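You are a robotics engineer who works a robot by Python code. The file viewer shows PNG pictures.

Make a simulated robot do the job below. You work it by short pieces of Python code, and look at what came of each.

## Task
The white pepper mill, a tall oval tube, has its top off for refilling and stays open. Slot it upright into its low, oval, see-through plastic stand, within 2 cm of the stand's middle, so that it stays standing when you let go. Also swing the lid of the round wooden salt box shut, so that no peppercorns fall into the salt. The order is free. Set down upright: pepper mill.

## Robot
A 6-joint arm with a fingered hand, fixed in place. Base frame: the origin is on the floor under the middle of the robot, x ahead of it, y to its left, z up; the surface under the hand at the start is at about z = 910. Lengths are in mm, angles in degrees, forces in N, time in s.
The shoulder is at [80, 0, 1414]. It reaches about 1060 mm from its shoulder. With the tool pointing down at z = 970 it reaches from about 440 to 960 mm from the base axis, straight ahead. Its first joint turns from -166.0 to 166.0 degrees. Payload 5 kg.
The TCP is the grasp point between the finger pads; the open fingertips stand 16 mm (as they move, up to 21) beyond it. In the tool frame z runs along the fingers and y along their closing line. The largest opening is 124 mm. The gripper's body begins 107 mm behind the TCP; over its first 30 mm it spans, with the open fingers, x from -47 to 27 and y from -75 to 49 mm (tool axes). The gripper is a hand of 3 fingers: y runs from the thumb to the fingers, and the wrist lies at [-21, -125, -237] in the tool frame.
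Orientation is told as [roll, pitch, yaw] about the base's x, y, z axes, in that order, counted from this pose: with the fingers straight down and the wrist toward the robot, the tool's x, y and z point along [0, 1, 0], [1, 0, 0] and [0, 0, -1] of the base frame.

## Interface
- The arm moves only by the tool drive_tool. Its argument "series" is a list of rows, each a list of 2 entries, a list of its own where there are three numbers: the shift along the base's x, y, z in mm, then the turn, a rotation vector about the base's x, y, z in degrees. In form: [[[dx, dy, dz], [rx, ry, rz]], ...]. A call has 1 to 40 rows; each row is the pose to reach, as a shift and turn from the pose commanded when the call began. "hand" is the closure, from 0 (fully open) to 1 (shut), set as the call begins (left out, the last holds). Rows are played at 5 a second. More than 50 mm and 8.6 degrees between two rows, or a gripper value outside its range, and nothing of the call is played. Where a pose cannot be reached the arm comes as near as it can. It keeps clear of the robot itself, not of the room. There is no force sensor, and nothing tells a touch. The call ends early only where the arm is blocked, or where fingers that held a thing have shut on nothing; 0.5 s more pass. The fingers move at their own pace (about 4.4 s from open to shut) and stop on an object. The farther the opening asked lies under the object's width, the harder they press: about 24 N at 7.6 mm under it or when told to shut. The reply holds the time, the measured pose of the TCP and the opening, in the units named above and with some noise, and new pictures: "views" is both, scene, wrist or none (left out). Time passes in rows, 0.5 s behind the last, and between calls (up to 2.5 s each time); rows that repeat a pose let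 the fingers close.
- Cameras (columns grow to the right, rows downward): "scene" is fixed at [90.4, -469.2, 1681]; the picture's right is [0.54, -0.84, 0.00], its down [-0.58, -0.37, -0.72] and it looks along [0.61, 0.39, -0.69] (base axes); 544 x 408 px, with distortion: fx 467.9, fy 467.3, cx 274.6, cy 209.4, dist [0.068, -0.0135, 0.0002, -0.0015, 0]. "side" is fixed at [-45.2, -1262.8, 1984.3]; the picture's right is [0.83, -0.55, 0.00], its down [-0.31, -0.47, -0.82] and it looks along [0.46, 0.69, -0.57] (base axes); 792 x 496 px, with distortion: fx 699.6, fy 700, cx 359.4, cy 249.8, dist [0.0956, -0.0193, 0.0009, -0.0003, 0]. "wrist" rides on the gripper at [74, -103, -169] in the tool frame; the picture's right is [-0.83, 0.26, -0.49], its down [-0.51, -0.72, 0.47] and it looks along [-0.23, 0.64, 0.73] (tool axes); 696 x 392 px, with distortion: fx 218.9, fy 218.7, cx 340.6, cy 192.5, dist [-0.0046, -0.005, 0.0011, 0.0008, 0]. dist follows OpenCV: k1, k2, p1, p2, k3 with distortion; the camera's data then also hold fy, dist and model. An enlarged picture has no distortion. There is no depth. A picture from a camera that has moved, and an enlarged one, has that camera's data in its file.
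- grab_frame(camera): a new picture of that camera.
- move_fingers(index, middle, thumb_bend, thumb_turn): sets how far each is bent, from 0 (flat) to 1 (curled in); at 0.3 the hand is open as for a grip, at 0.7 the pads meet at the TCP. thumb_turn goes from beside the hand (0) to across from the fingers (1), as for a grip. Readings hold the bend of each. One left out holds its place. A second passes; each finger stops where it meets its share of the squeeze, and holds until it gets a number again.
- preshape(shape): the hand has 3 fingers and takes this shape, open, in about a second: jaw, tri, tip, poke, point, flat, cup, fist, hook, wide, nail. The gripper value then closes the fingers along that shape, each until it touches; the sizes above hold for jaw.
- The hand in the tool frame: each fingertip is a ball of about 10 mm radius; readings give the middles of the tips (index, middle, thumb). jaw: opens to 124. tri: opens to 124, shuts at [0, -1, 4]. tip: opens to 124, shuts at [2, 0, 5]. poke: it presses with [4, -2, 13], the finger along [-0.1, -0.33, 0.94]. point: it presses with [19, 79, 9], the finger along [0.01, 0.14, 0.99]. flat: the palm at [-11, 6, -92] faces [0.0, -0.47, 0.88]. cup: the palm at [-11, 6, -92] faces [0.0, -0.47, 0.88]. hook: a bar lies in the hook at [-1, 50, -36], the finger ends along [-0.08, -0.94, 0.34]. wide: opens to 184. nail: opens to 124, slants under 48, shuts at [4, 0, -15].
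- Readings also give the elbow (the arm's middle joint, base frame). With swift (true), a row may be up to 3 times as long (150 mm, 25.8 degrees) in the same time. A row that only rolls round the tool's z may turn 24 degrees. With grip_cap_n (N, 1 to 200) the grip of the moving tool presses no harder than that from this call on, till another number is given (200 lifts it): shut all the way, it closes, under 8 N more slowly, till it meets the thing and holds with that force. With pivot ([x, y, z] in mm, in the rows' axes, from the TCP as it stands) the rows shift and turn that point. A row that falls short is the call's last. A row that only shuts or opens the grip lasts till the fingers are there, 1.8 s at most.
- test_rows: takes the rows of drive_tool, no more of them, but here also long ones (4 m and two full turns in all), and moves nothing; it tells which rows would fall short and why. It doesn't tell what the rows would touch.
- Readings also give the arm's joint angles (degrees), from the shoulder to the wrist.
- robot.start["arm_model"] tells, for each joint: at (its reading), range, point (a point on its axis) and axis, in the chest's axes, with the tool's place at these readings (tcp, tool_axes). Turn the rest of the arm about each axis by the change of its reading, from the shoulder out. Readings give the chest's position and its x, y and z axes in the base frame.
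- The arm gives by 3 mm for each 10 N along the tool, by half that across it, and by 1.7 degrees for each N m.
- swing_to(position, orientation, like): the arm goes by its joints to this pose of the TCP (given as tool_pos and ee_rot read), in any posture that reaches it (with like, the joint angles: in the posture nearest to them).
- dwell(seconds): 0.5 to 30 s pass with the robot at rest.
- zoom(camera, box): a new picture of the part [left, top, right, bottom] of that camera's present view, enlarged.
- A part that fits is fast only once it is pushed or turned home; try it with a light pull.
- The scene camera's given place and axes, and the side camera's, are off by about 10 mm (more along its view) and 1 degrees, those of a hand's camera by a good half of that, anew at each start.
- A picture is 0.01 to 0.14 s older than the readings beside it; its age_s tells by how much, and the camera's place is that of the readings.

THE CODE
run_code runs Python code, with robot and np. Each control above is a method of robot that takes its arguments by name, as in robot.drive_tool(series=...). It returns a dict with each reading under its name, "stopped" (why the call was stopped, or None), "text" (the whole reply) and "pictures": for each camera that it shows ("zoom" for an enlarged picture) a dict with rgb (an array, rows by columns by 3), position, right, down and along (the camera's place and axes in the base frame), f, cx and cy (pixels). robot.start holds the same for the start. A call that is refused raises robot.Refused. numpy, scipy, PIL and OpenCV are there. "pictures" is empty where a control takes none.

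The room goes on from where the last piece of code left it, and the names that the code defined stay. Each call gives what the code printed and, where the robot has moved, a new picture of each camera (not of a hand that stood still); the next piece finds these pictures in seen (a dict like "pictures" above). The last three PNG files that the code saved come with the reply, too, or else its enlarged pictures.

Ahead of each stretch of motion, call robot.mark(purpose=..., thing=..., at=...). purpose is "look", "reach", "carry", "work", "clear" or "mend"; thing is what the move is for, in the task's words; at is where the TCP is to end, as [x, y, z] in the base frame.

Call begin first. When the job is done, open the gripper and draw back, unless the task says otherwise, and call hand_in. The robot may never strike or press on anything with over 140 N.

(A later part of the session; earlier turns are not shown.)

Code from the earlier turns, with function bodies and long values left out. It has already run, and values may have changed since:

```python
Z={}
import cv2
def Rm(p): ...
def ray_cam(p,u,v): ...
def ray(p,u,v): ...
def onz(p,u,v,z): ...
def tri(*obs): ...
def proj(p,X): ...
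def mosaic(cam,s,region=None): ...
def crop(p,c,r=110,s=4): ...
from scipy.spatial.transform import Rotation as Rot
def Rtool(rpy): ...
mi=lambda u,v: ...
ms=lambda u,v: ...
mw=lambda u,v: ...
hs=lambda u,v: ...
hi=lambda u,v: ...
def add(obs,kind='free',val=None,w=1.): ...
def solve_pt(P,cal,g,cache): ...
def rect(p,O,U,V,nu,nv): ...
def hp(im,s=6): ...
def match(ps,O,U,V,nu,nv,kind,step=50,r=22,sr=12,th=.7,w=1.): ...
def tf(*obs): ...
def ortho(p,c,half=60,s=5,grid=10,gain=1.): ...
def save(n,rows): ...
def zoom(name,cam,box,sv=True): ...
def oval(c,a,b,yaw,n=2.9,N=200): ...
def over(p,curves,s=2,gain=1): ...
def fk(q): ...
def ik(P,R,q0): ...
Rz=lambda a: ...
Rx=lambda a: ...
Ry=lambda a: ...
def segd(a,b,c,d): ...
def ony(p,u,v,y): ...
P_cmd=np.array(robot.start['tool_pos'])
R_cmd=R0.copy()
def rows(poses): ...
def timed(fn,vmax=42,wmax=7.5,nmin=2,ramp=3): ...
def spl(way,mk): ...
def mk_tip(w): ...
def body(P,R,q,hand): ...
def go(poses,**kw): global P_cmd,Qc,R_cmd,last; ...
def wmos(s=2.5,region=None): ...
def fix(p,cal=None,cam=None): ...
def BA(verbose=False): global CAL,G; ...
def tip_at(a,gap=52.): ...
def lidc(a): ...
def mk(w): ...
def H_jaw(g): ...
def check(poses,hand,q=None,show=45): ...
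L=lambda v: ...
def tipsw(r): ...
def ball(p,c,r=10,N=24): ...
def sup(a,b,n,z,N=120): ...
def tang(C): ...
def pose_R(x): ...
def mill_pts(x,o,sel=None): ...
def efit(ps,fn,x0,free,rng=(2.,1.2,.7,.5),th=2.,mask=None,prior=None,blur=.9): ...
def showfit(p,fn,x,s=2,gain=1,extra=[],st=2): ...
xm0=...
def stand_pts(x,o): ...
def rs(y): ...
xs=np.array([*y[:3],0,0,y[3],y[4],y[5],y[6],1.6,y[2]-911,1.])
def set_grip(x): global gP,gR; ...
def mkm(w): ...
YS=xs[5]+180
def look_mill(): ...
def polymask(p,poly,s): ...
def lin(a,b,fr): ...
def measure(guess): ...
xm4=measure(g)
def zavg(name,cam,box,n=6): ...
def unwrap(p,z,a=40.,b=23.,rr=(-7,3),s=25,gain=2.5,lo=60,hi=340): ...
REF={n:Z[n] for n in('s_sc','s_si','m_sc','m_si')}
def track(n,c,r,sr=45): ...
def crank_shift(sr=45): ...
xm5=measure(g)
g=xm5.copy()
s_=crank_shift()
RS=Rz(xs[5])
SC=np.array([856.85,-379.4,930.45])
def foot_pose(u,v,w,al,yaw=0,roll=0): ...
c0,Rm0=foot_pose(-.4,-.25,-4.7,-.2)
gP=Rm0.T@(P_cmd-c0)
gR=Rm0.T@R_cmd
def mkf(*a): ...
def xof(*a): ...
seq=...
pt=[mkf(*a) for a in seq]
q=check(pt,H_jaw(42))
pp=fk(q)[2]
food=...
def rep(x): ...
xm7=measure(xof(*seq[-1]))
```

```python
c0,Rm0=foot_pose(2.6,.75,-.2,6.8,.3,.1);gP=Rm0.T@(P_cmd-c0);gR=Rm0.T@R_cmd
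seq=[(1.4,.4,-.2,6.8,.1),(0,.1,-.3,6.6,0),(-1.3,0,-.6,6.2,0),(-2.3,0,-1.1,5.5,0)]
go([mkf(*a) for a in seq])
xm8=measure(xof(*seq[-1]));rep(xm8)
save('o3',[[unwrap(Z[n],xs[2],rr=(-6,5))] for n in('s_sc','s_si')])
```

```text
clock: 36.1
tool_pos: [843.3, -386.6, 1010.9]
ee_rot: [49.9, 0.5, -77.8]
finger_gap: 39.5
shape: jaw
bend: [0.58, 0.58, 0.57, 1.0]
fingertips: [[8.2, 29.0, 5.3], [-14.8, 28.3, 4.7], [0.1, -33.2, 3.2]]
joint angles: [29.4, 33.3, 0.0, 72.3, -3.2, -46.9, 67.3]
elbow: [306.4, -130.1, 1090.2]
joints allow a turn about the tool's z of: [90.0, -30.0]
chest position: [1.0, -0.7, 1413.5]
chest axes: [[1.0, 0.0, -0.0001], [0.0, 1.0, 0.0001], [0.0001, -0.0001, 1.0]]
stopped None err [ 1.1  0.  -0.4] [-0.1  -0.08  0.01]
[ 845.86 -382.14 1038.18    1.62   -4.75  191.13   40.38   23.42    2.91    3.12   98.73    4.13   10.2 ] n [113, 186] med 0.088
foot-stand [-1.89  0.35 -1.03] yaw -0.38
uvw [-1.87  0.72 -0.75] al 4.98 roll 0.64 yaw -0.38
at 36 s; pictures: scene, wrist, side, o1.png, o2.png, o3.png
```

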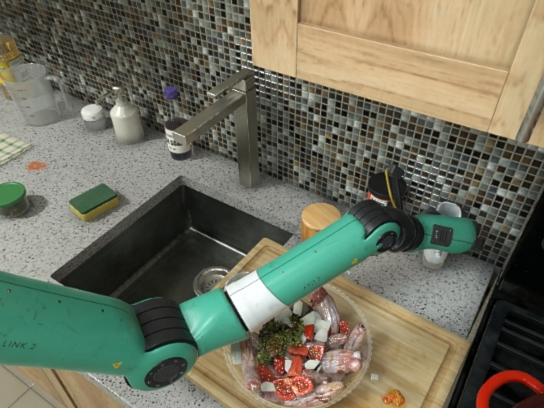

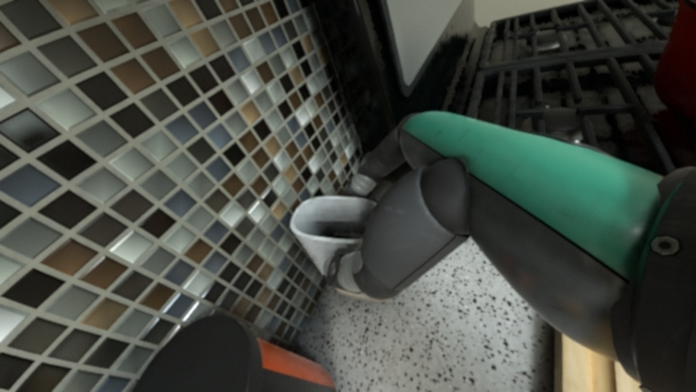

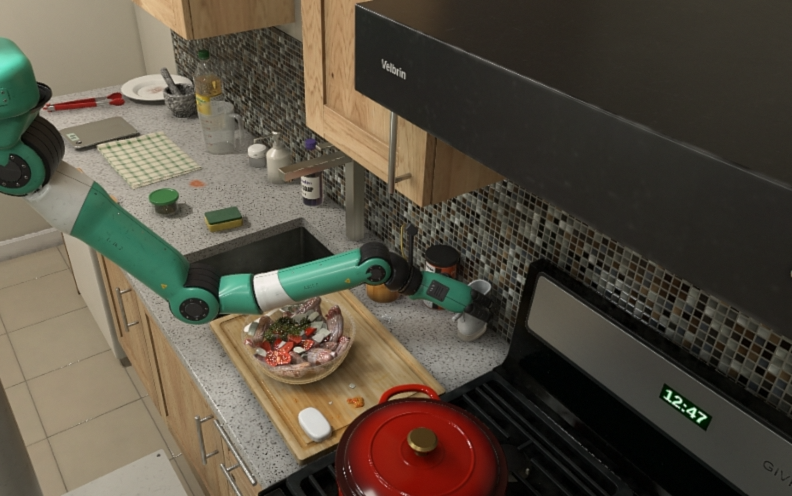

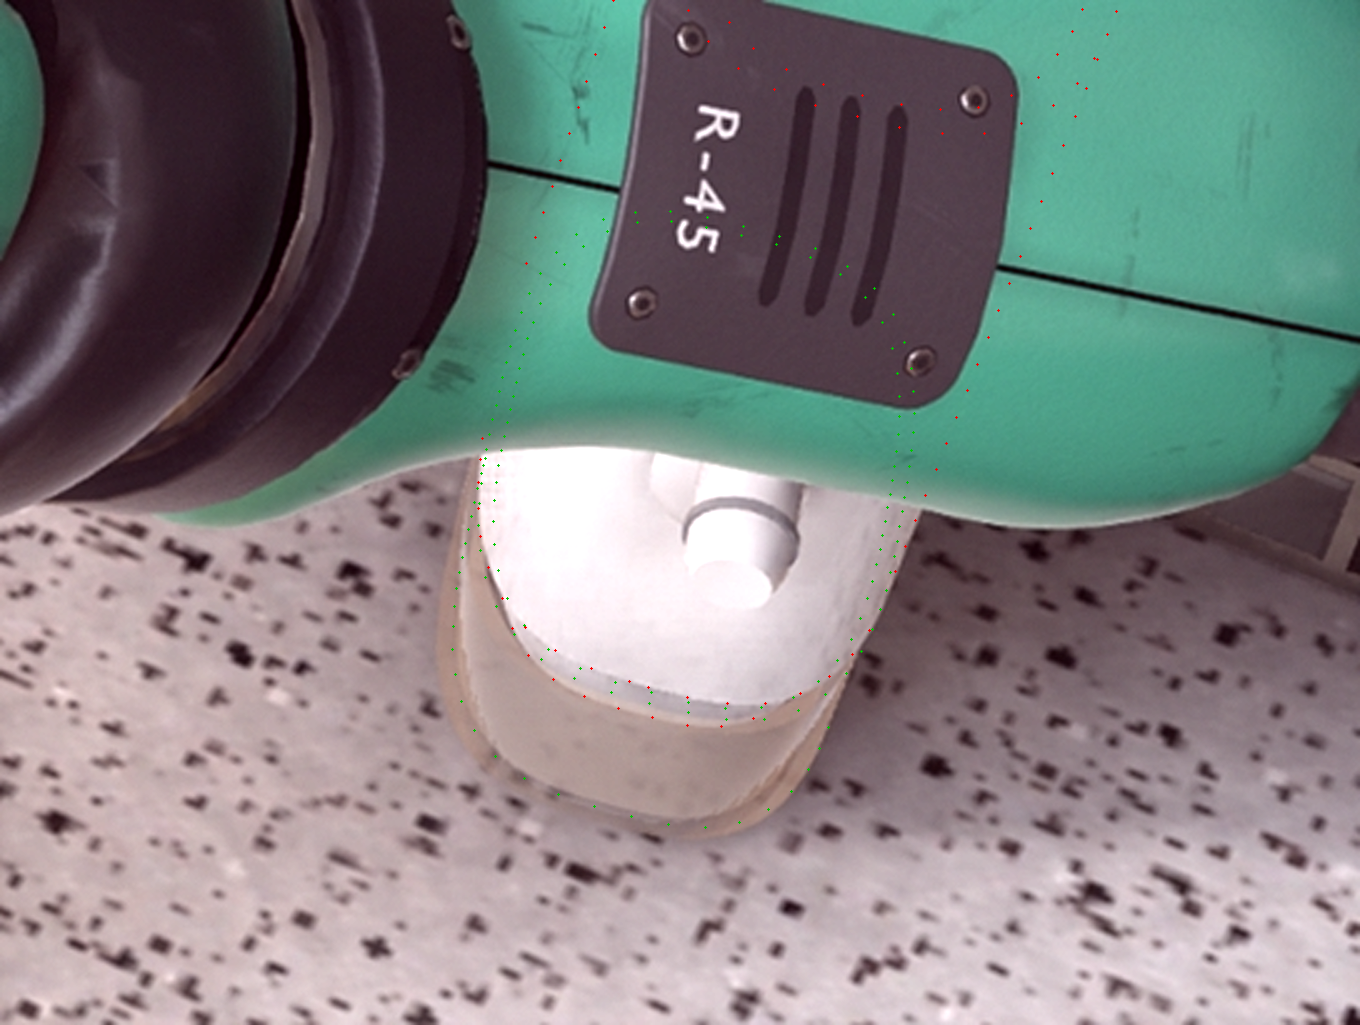

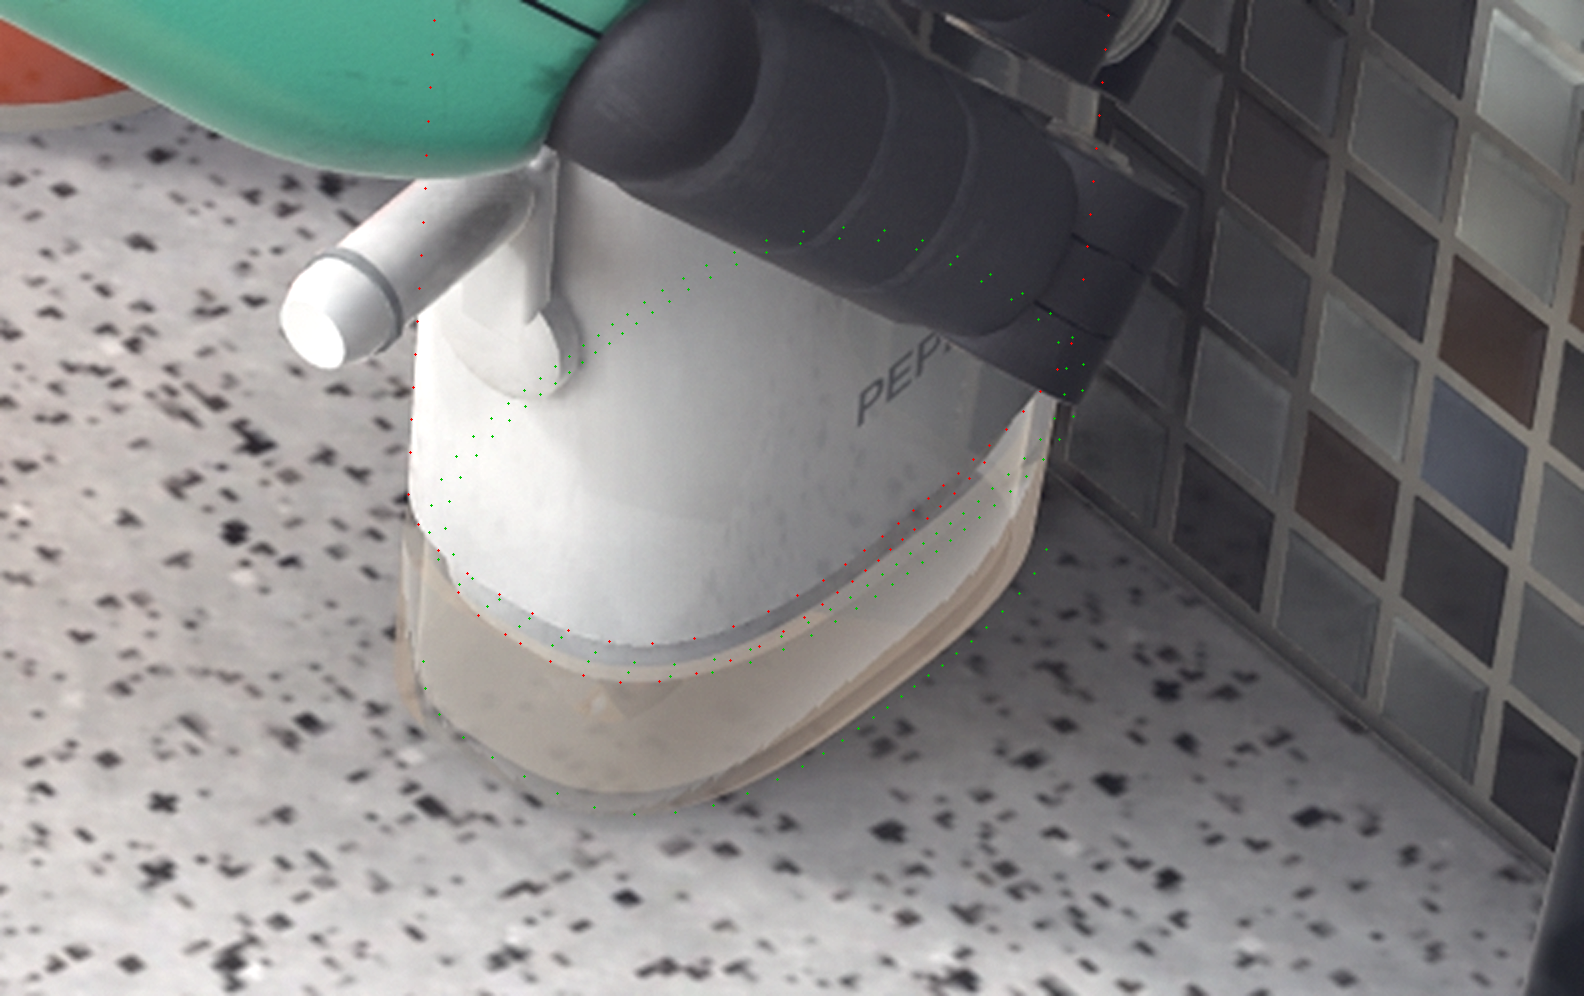

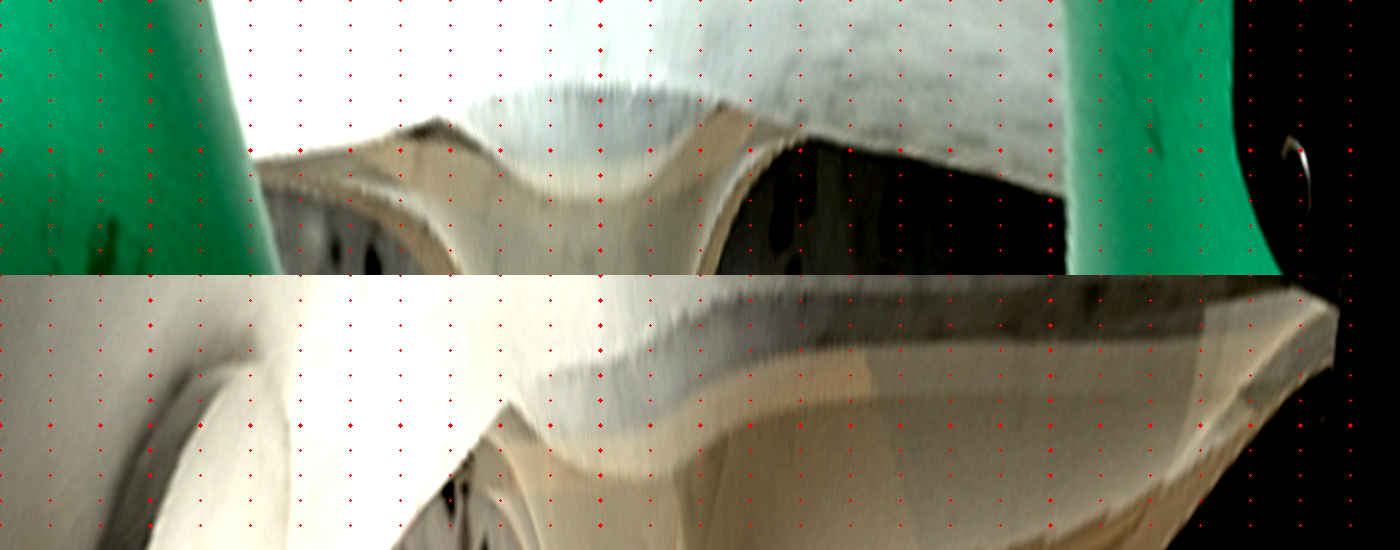

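```python
seq=[(-2.6,0,-1.8,4.6,0),(-2.9,0,-2.6,3.6,0),(-3.2,0,-3.4,2.6,0),(-3.4,0,-4.3,1.6,0),(-3.5,0,-5.2,.8,0),(-3.5,0,-6.2,.3,0),(-3.5,0,-7.,.2,0)]
robot.mark(purpose='carry',thing='pepper mill',at=L(mkf(-3.5,0,-10.5,.2)[0]))
go([mkf(*a) for a in seq])
g=xof(-3.2,.7,-7+max(0,last['tool_pos'][2]-P_cmd[2]),0)
xm9=measure(g);rep(xm9)
```

```text
clock: 37.7
tool_pos: [849.8, -385.7, 1011.5]
ee_rot: [45.0, 0.5, -77.9]
finger_gap: 39.5
shape: jaw
bend: [0.58, 0.58, 0.57, 1.0]
fingertips: [[8.2, 29.0, 5.3], [-15.1, 27.8, 4.1], [1.8, -33.4, 3.1]]
joint angles: [28.2, 36.1, 0.0, 69.9, -6.5, -51.2, 67.0]
elbow: [322.6, -133.1, 1100.8]
joints allow a turn about the tool's z of: [80.0, -100.0]
chest position: [0.6, -0.5, 1413.5]
chest axes: [[1.0, 0.0, 0.0002], [0.0, 1.0, -0.0001], [-0.0002, 0.0001, 1.0]]
stopped None err [ 1.3 -0.3  5.2] [-0.07 -0.48 -0.03]
[ 852.76 -380.74 1037.93    1.24   -2.48  190.34   40.38   23.42    2.91    3.12   98.73    4.13   10.2 ] n [111, 190] med 0.098
foot-stand [ 0.7   1.03 -1.57] yaw -1.17
uvw [ 0.81  0.88 -1.29] al 2.68 roll 0.72 yaw -1.17
at 38 s; pictures: scene, wrist, side, o1.png, o2.png, o3.png
```

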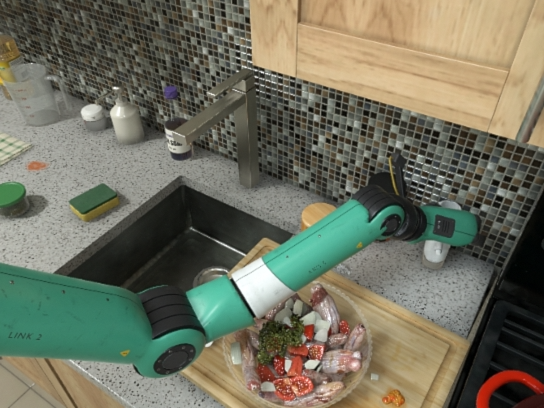

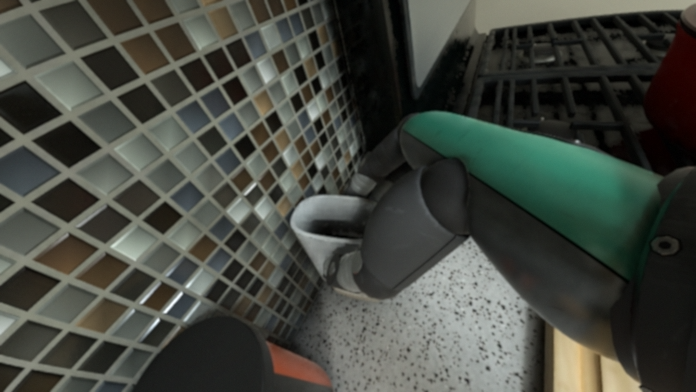

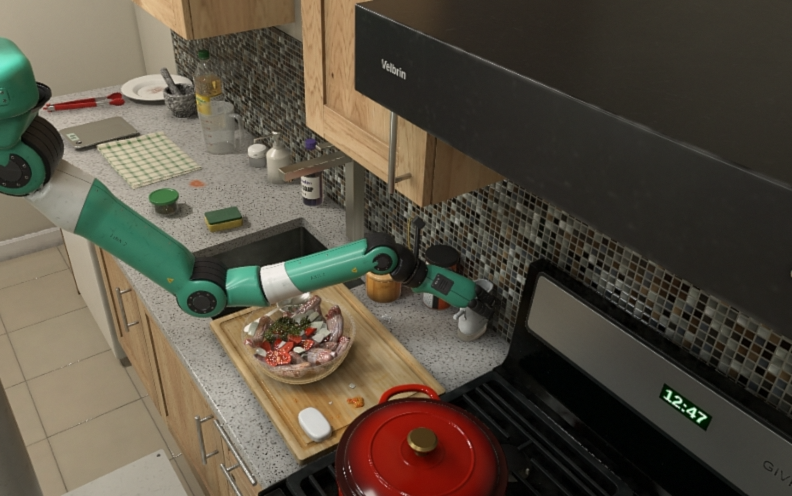

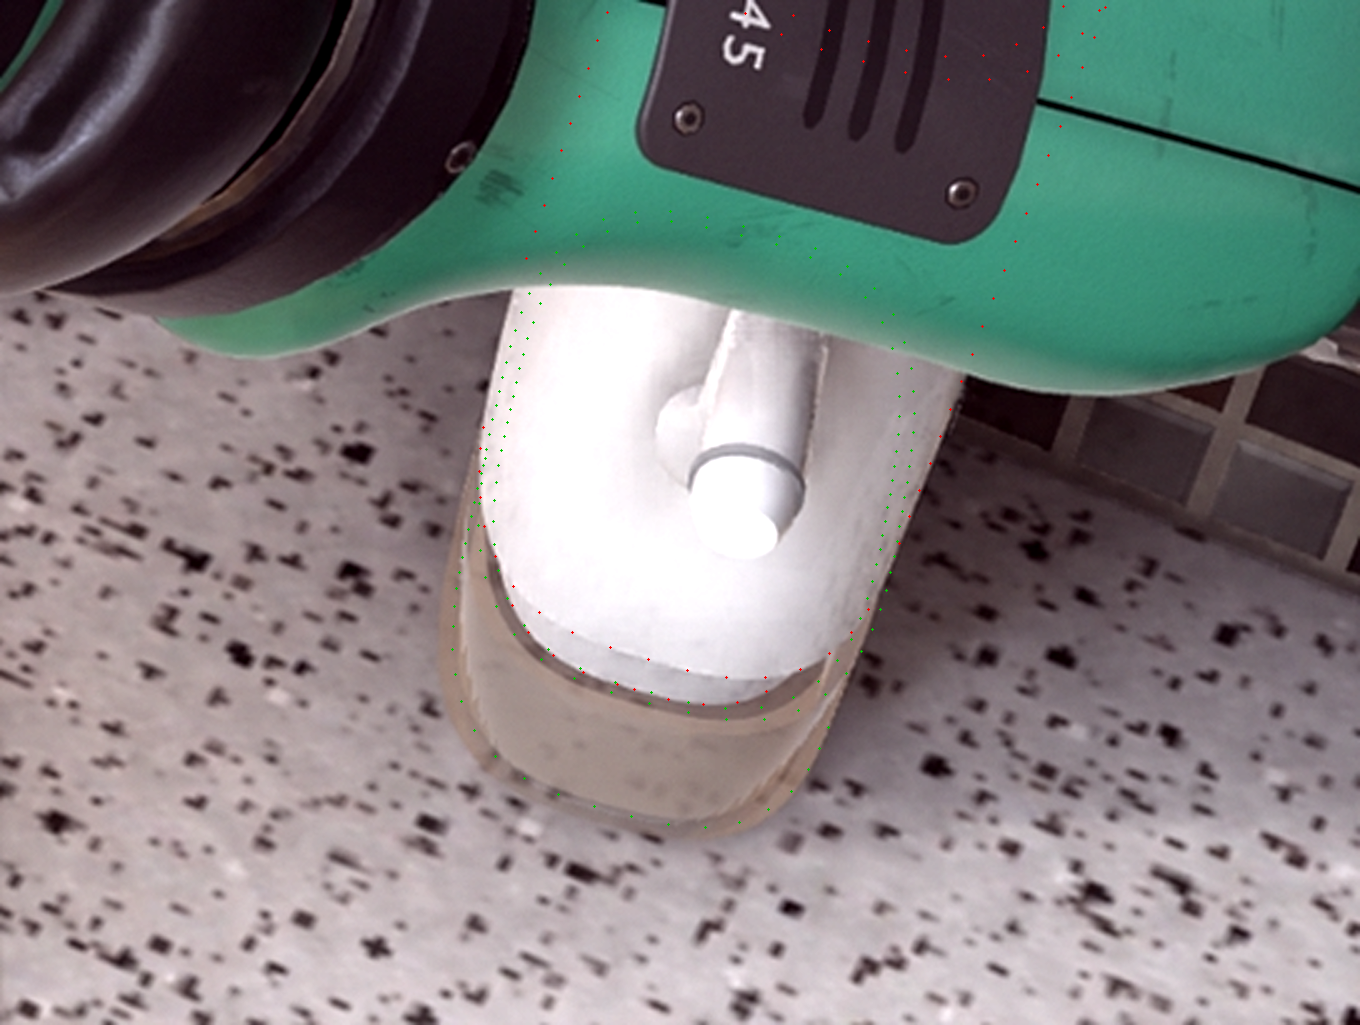

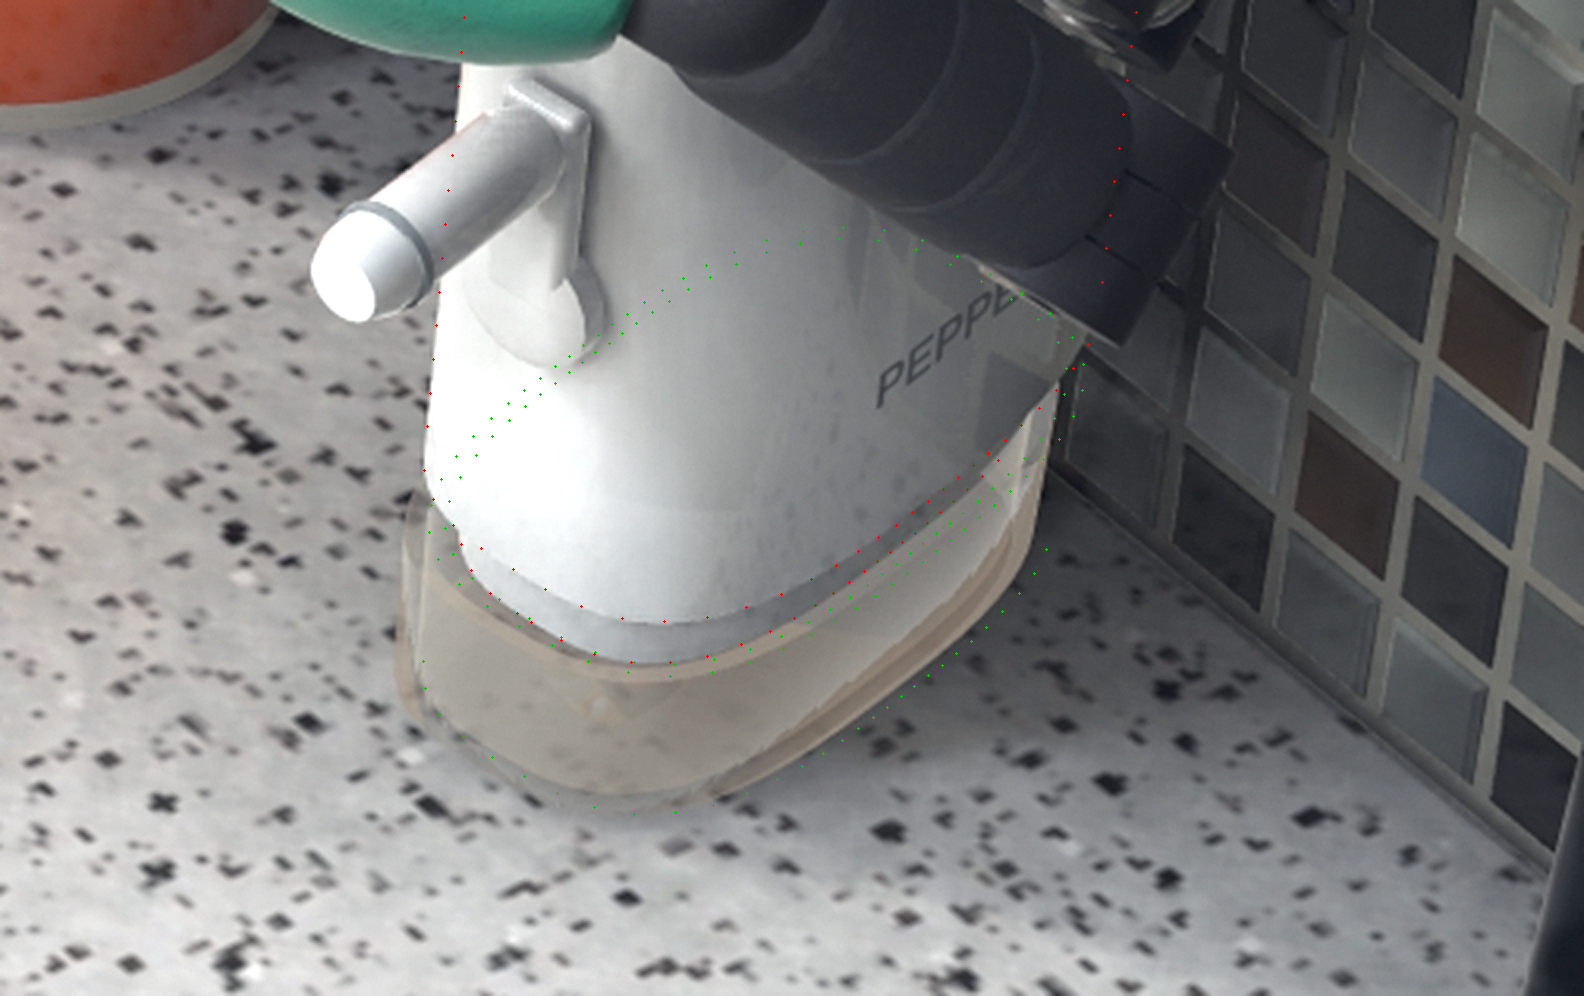

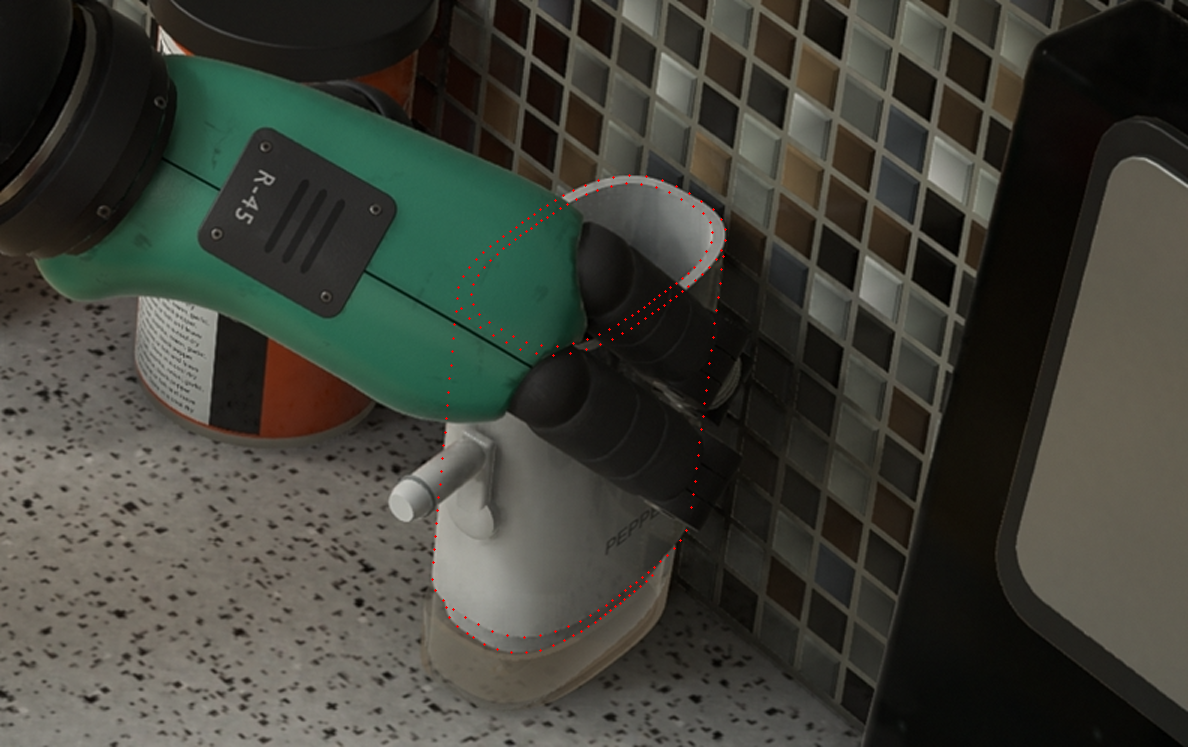

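```python
def mill_pts2(x,o):
    X,Tn,v=mill_pts(x,o);R=pose_R(x);oc=R.T@(o-x[:3]);rc,yc,zc,xt,rt=x[13:18]
    v[360:480]=False
    d=oc[1:]-[yc,zc];d/=np.linalg.norm(d);n=np.array([-d[1],d[0]]);C=[];T_=[]
    for sg in(1,-1):
        C.append(np.c_[np.linspace(48,64,24),np.tile(np.array([yc,zc])+sg*rc*n,(24,1))]);T_.append(np.tile([1.,0,0],(24,1)))
    t=np.linspace(0,2*np.pi,36,endpoint=False);C.append(np.c_[np.full(36,xt),yc+rt*np.cos(t),zc+rt*np.sin(t)]);T_.append(np.c_[0*t,-np.sin(t),np.cos(t)])
    return np.vstack([X,np.vstack(C)@R.T+x[:3]]),np.vstack([Tn,np.vstack(T_)@R.T]),np.r_[v,np.ones(84,bool)]
xc=efit([Z['mill_sc'],Z['mill_si']],mill_pts2,np.r_[xm0,5.9,0,-37.1,73.7,4.2],[13,15,16,17],rng=(1.2,.8,.6,.5),th=1.)
zavg('s_sc','scene',[405,225,465,280]);zavg('s_si','side',[445,305,505,350]);zavg('m_sc','scene',[405,180,490,275],3);zavg('m_si','side',[435,258,520,346],3)
def handmask(p):
    im=p['rgb'].astype(int);g=((im[...,1]-im[...,0])>25).astype(np.uint8);g=cv2.morphologyEx(g,cv2.MORPH_OPEN,np.ones((5,5)))
    n,lab,st,_=cv2.connectedComponentsWithStats(cv2.dilate(g,np.ones((9,9))));m=(lab==1+st[1:,4].argmax()).astype(np.uint8)
    from scipy.ndimage import binary_fill_holes
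    m=binary_fill_holes(m);gray=cv2.cvtColor(p['rgb'],cv2.COLOR_RGB2GRAY)
    return (cv2.dilate(m.astype(np.uint8),np.ones((13,13)))>0)|(cv2.dilate(gray,np.ones((15,15)))<60)
def fine(x0,src=None,free=list(range(6))):
    ps=[(src or Z)[n] for n in('m_sc','m_si','s_sc','s_si')];x=xc.copy();x[:6]=x0[:6]
    x=efit(ps,mill_pts2,x,free,rng=(1.5,1,.7,.5),mask=[handmask(p) for p in ps],th=1.,blur=1.1);rep(x);return x
f4=fine(xm4,REF);f9=fine(xm9)
save('o1',[[showfit(Z['s_sc'],mill_pts2,f9,2.5,1,st=1)]]);save('o2',[[showfit(Z['s_si'],mill_pts2,f9,2,1,st=1)]])
xs0=xs.copy();xs[:3]=xs0[:3]+RS@[-2.3,.9,0]
save('o3',[[unwrap(Z[n],xs[2],gain=2)] for n in('s_sc','s_si')])
```

```text
[ 629.26 -458.19 1038.03   -0.04   -0.01   88.94   40.38   23.42    2.91    3.12   98.73    4.13   10.2     4.87    0.    -37.37   74.39    4.13] n [432, 404] med 0.07
[ 858.04 -380.28 1039.43    0.36    0.39  191.14   40.38   23.42    2.91    3.12   98.73    4.13   10.2     4.87    0.    -37.37   74.39    4.13] n [149, 224, 115, 150] med 0.097
uvw [ 0.41 -0.28  0.09] al -0.31 roll 0.43 yaw -0.37
[ 852.75 -381.06 1038.08    1.51   -2.32  191.02   40.38   23.42    2.91    3.12   98.73    4.13   10.2     4.87    0.    -37.37   74.39    4.13] n [151, 225, 116, 150] med 0.101
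uvw [ 0.54  1.12 -1.14] al 2.57 roll 1.02 yaw -0.49
at 38 s; pictures: o1.png, o2.png, o3.png
```

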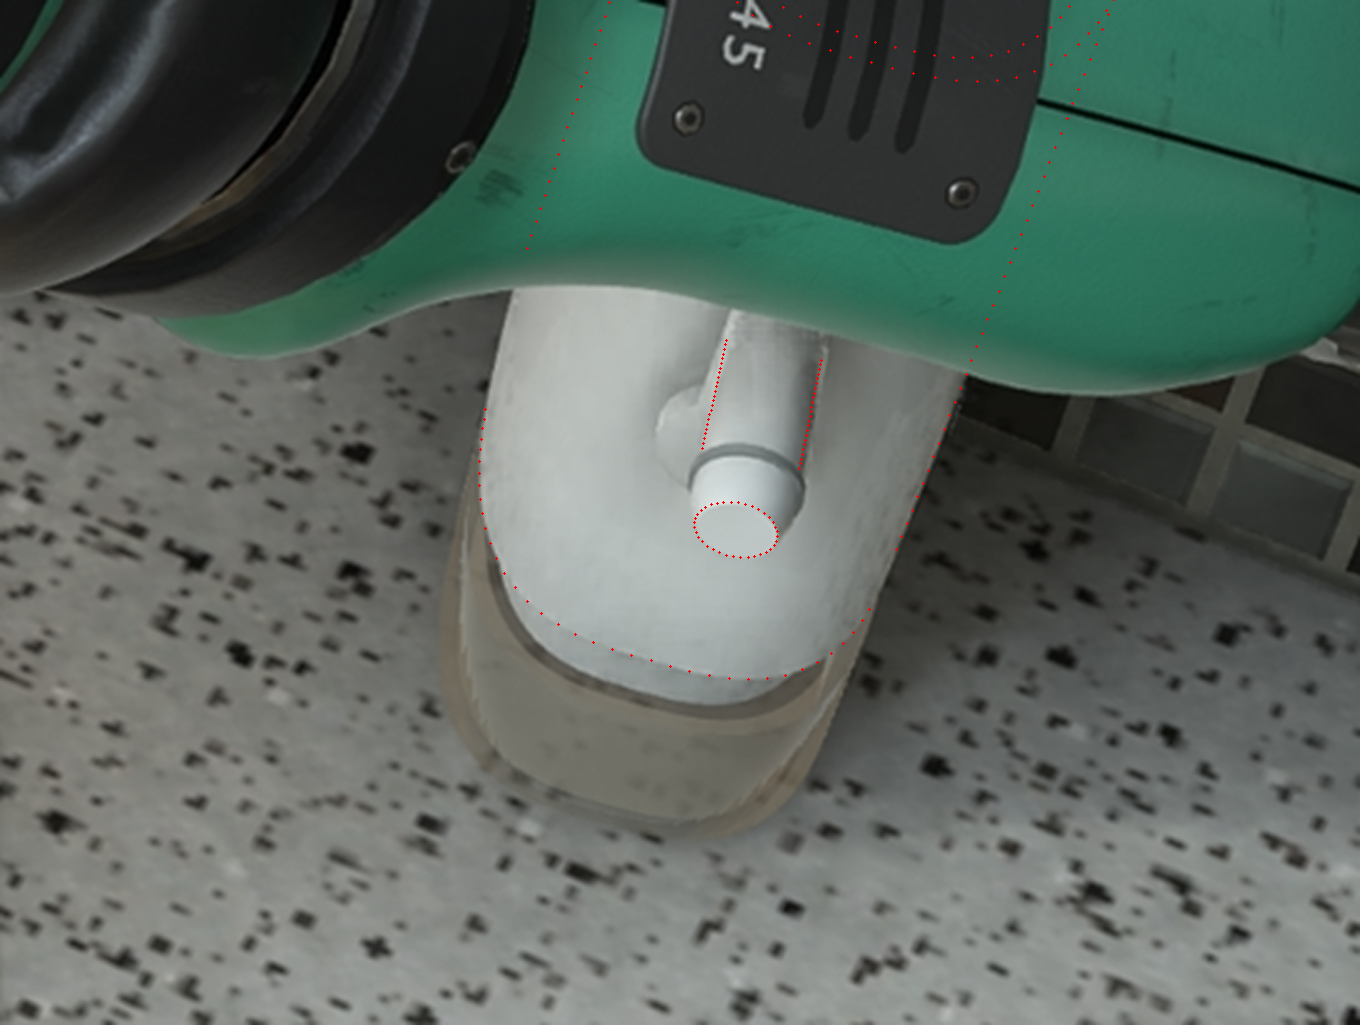

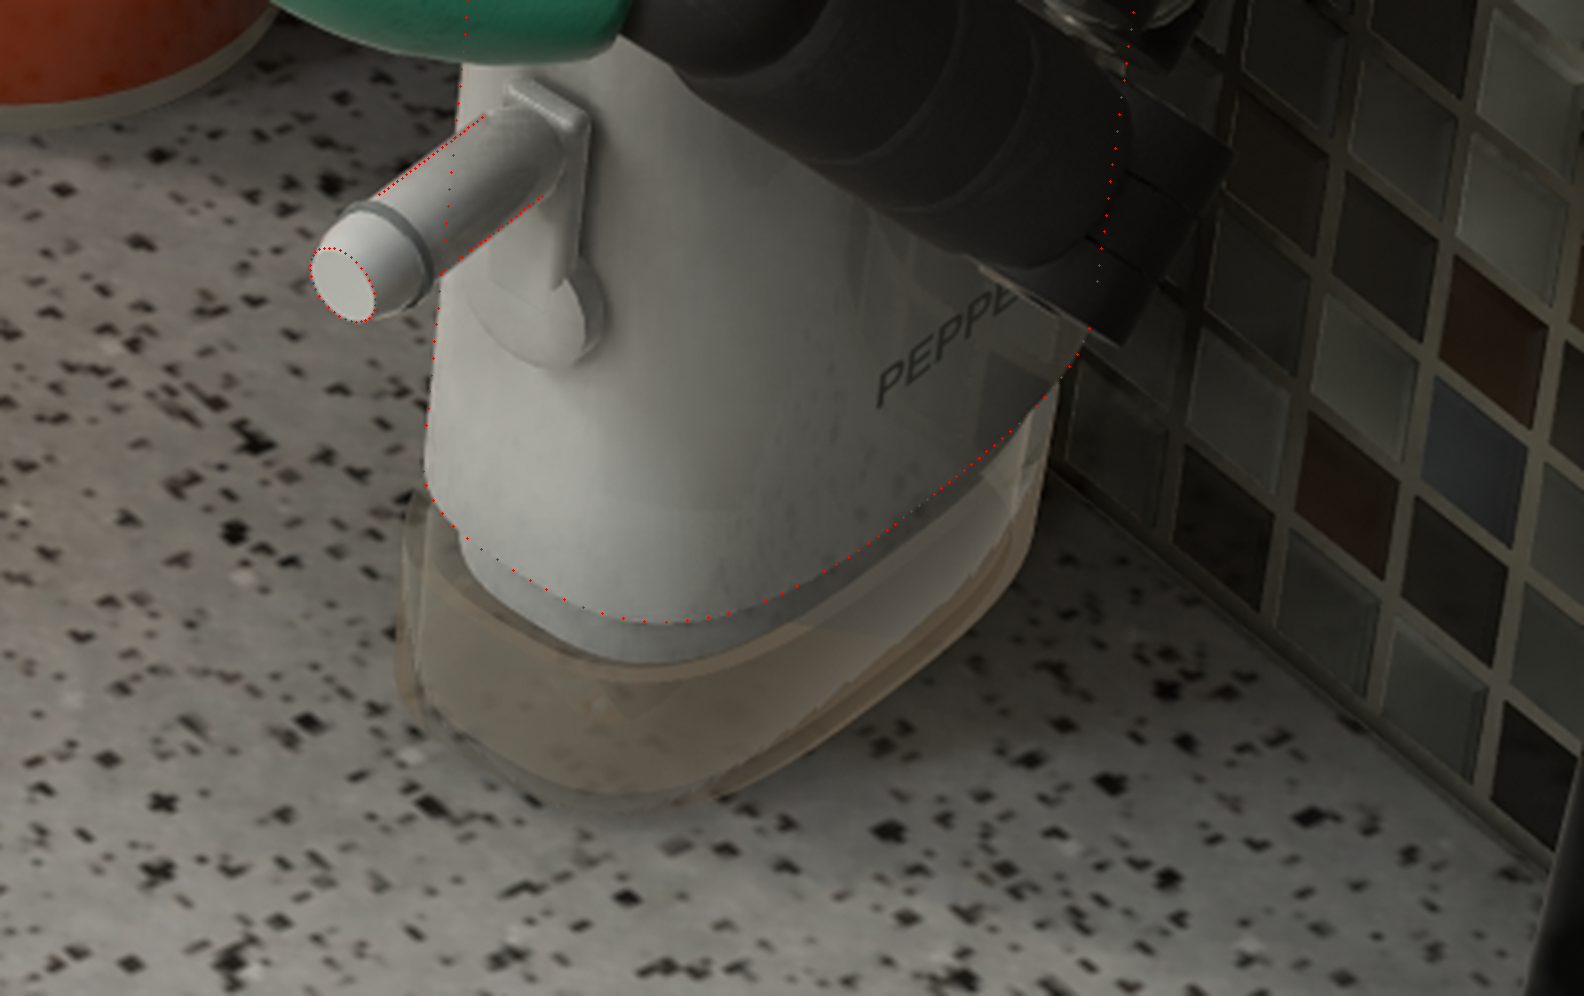

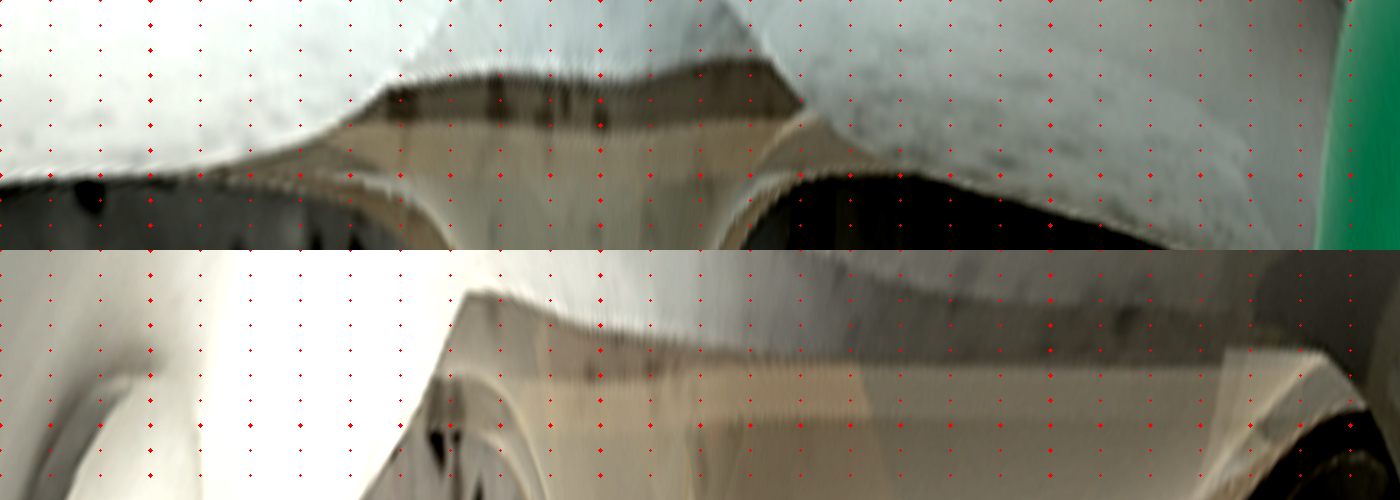

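```python
seq=[(-3.5,0,-5.5,.2,.1,-.1),(-3.8,0,-4.2,.2,.3,-.3),(-4.8,0,-3.9,.2,.45,-.5),(-6,0,-3.9,.2,.5,-.6),(-7.2,0,-4.,.2,.5,-.6),(-8.4,0,-4.3,.2,.5,-.6),(-9.5,0,-4.7,.2,.5,-.6),(-10.3,0,-5.1,.2,.5,-.6)]
robot.mark(purpose='mend',thing='pepper mill',at=L(mkf(*seq[-1])[0]))
go([mkf(*a) for a in seq],hand=1.0,grip_cap_n=24)
HIST=[]
def look2():
    zavg('s_sc','scene',[405,225,465,280],3);zavg('s_si','side',[445,305,505,350],3);zavg('m_sc','scene',[405,180,490,275],2);zavg('m_si','side',[435,258,520,346],2)
    HIST.append({n:Z[n] for n in('m_sc','m_si','s_sc','s_si')})
def snap(prev):
    global REF
    old={n:Z[n] for n in('m_sc','m_si','s_sc','s_si')};look2();keep=REF;REF=old
    X=prev[:3]+pose_R(prev)@[70,0,-37.4]
    d=np.r_[track('s_sc',proj(fix(Z['s_sc']),X)[0],22,60),track('s_si',proj(fix(Z['s_si']),X)[0],29,60)];REF=keep
    J=np.vstack([(proj(fix(Z[n]),X+np.eye(3))-proj(fix(Z[n]),X)).T for n in('s_sc','s_si')]);s=np.linalg.lstsq(J,d,rcond=None)[0];print('crank shift',s.round(2))
    g=prev.copy();g[:3]+=s;x=fine(fine(g))
    save('o1',[[showfit(Z['s_sc'],mill_pts2,x,2.5,1.3)]]);save('o2',[[showfit(Z['s_si'],mill_pts2,x,2,1.3)]]);save('o3',[[showfit(Z['m_si'],mill_pts2,x,1.5)]]);return x
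f10=snap(f9)
```

```text
clock: 39.7
tool_pos: [842.2, -386.1, 1011.5]
ee_rot: [44.8, 0.4, -77.5]
finger_gap: 37.7
shape: jaw
bend: [0.58, 0.58, 0.57, 1.0]
fingertips: [[7.8, 28.1, 5.1], [-15.1, 27.8, 4.1], [-0.8, -32.2, 3.4]]
joint angles: [28.7, 35.3, 0.0, 71.4, -5.7, -51.9, 65.7]
elbow: [320.5, -130.9, 1097.4]
joints allow a turn about the tool's z of: [80.0, -100.0]
chest position: [0.8, -0.6, 1413.5]
chest axes: [[1.0, 0.0, 0.0001], [0.0, 1.0, 0.0], [-0.0001, 0.0, 1.0]]
stopped None err [ 0.5 -0.2  3.3] [ 0.38 -0.19 -0.13]
crank shift [-6.61 -0.39 -3.72]
[ 845.02 -381.72 1036.26    1.52   -3.55  190.9    40.38   23.42    2.91    3.12   98.73    4.13   10.2     4.87    0.    -37.37   74.39    4.13] n [96, 180, 90, 142] med 0.174
uvw [-4.87  1.56 -2.85] al 3.78 roll 0.78 yaw -0.61
[ 844.69 -382.21 1036.97    2.54   -4.3   191.02   40.38   23.42    2.91    3.12   98.73    4.13   10.2     4.87    0.    -37.37   74.39    4.13] n [159, 229, 124, 150] med 0.094
uvw [-3.52  2.76 -1.97] al 4.72 roll 1.63 yaw -0.49
at 40 s; pictures: scene, wrist, side, o1.png, o2.png, o3.png
```

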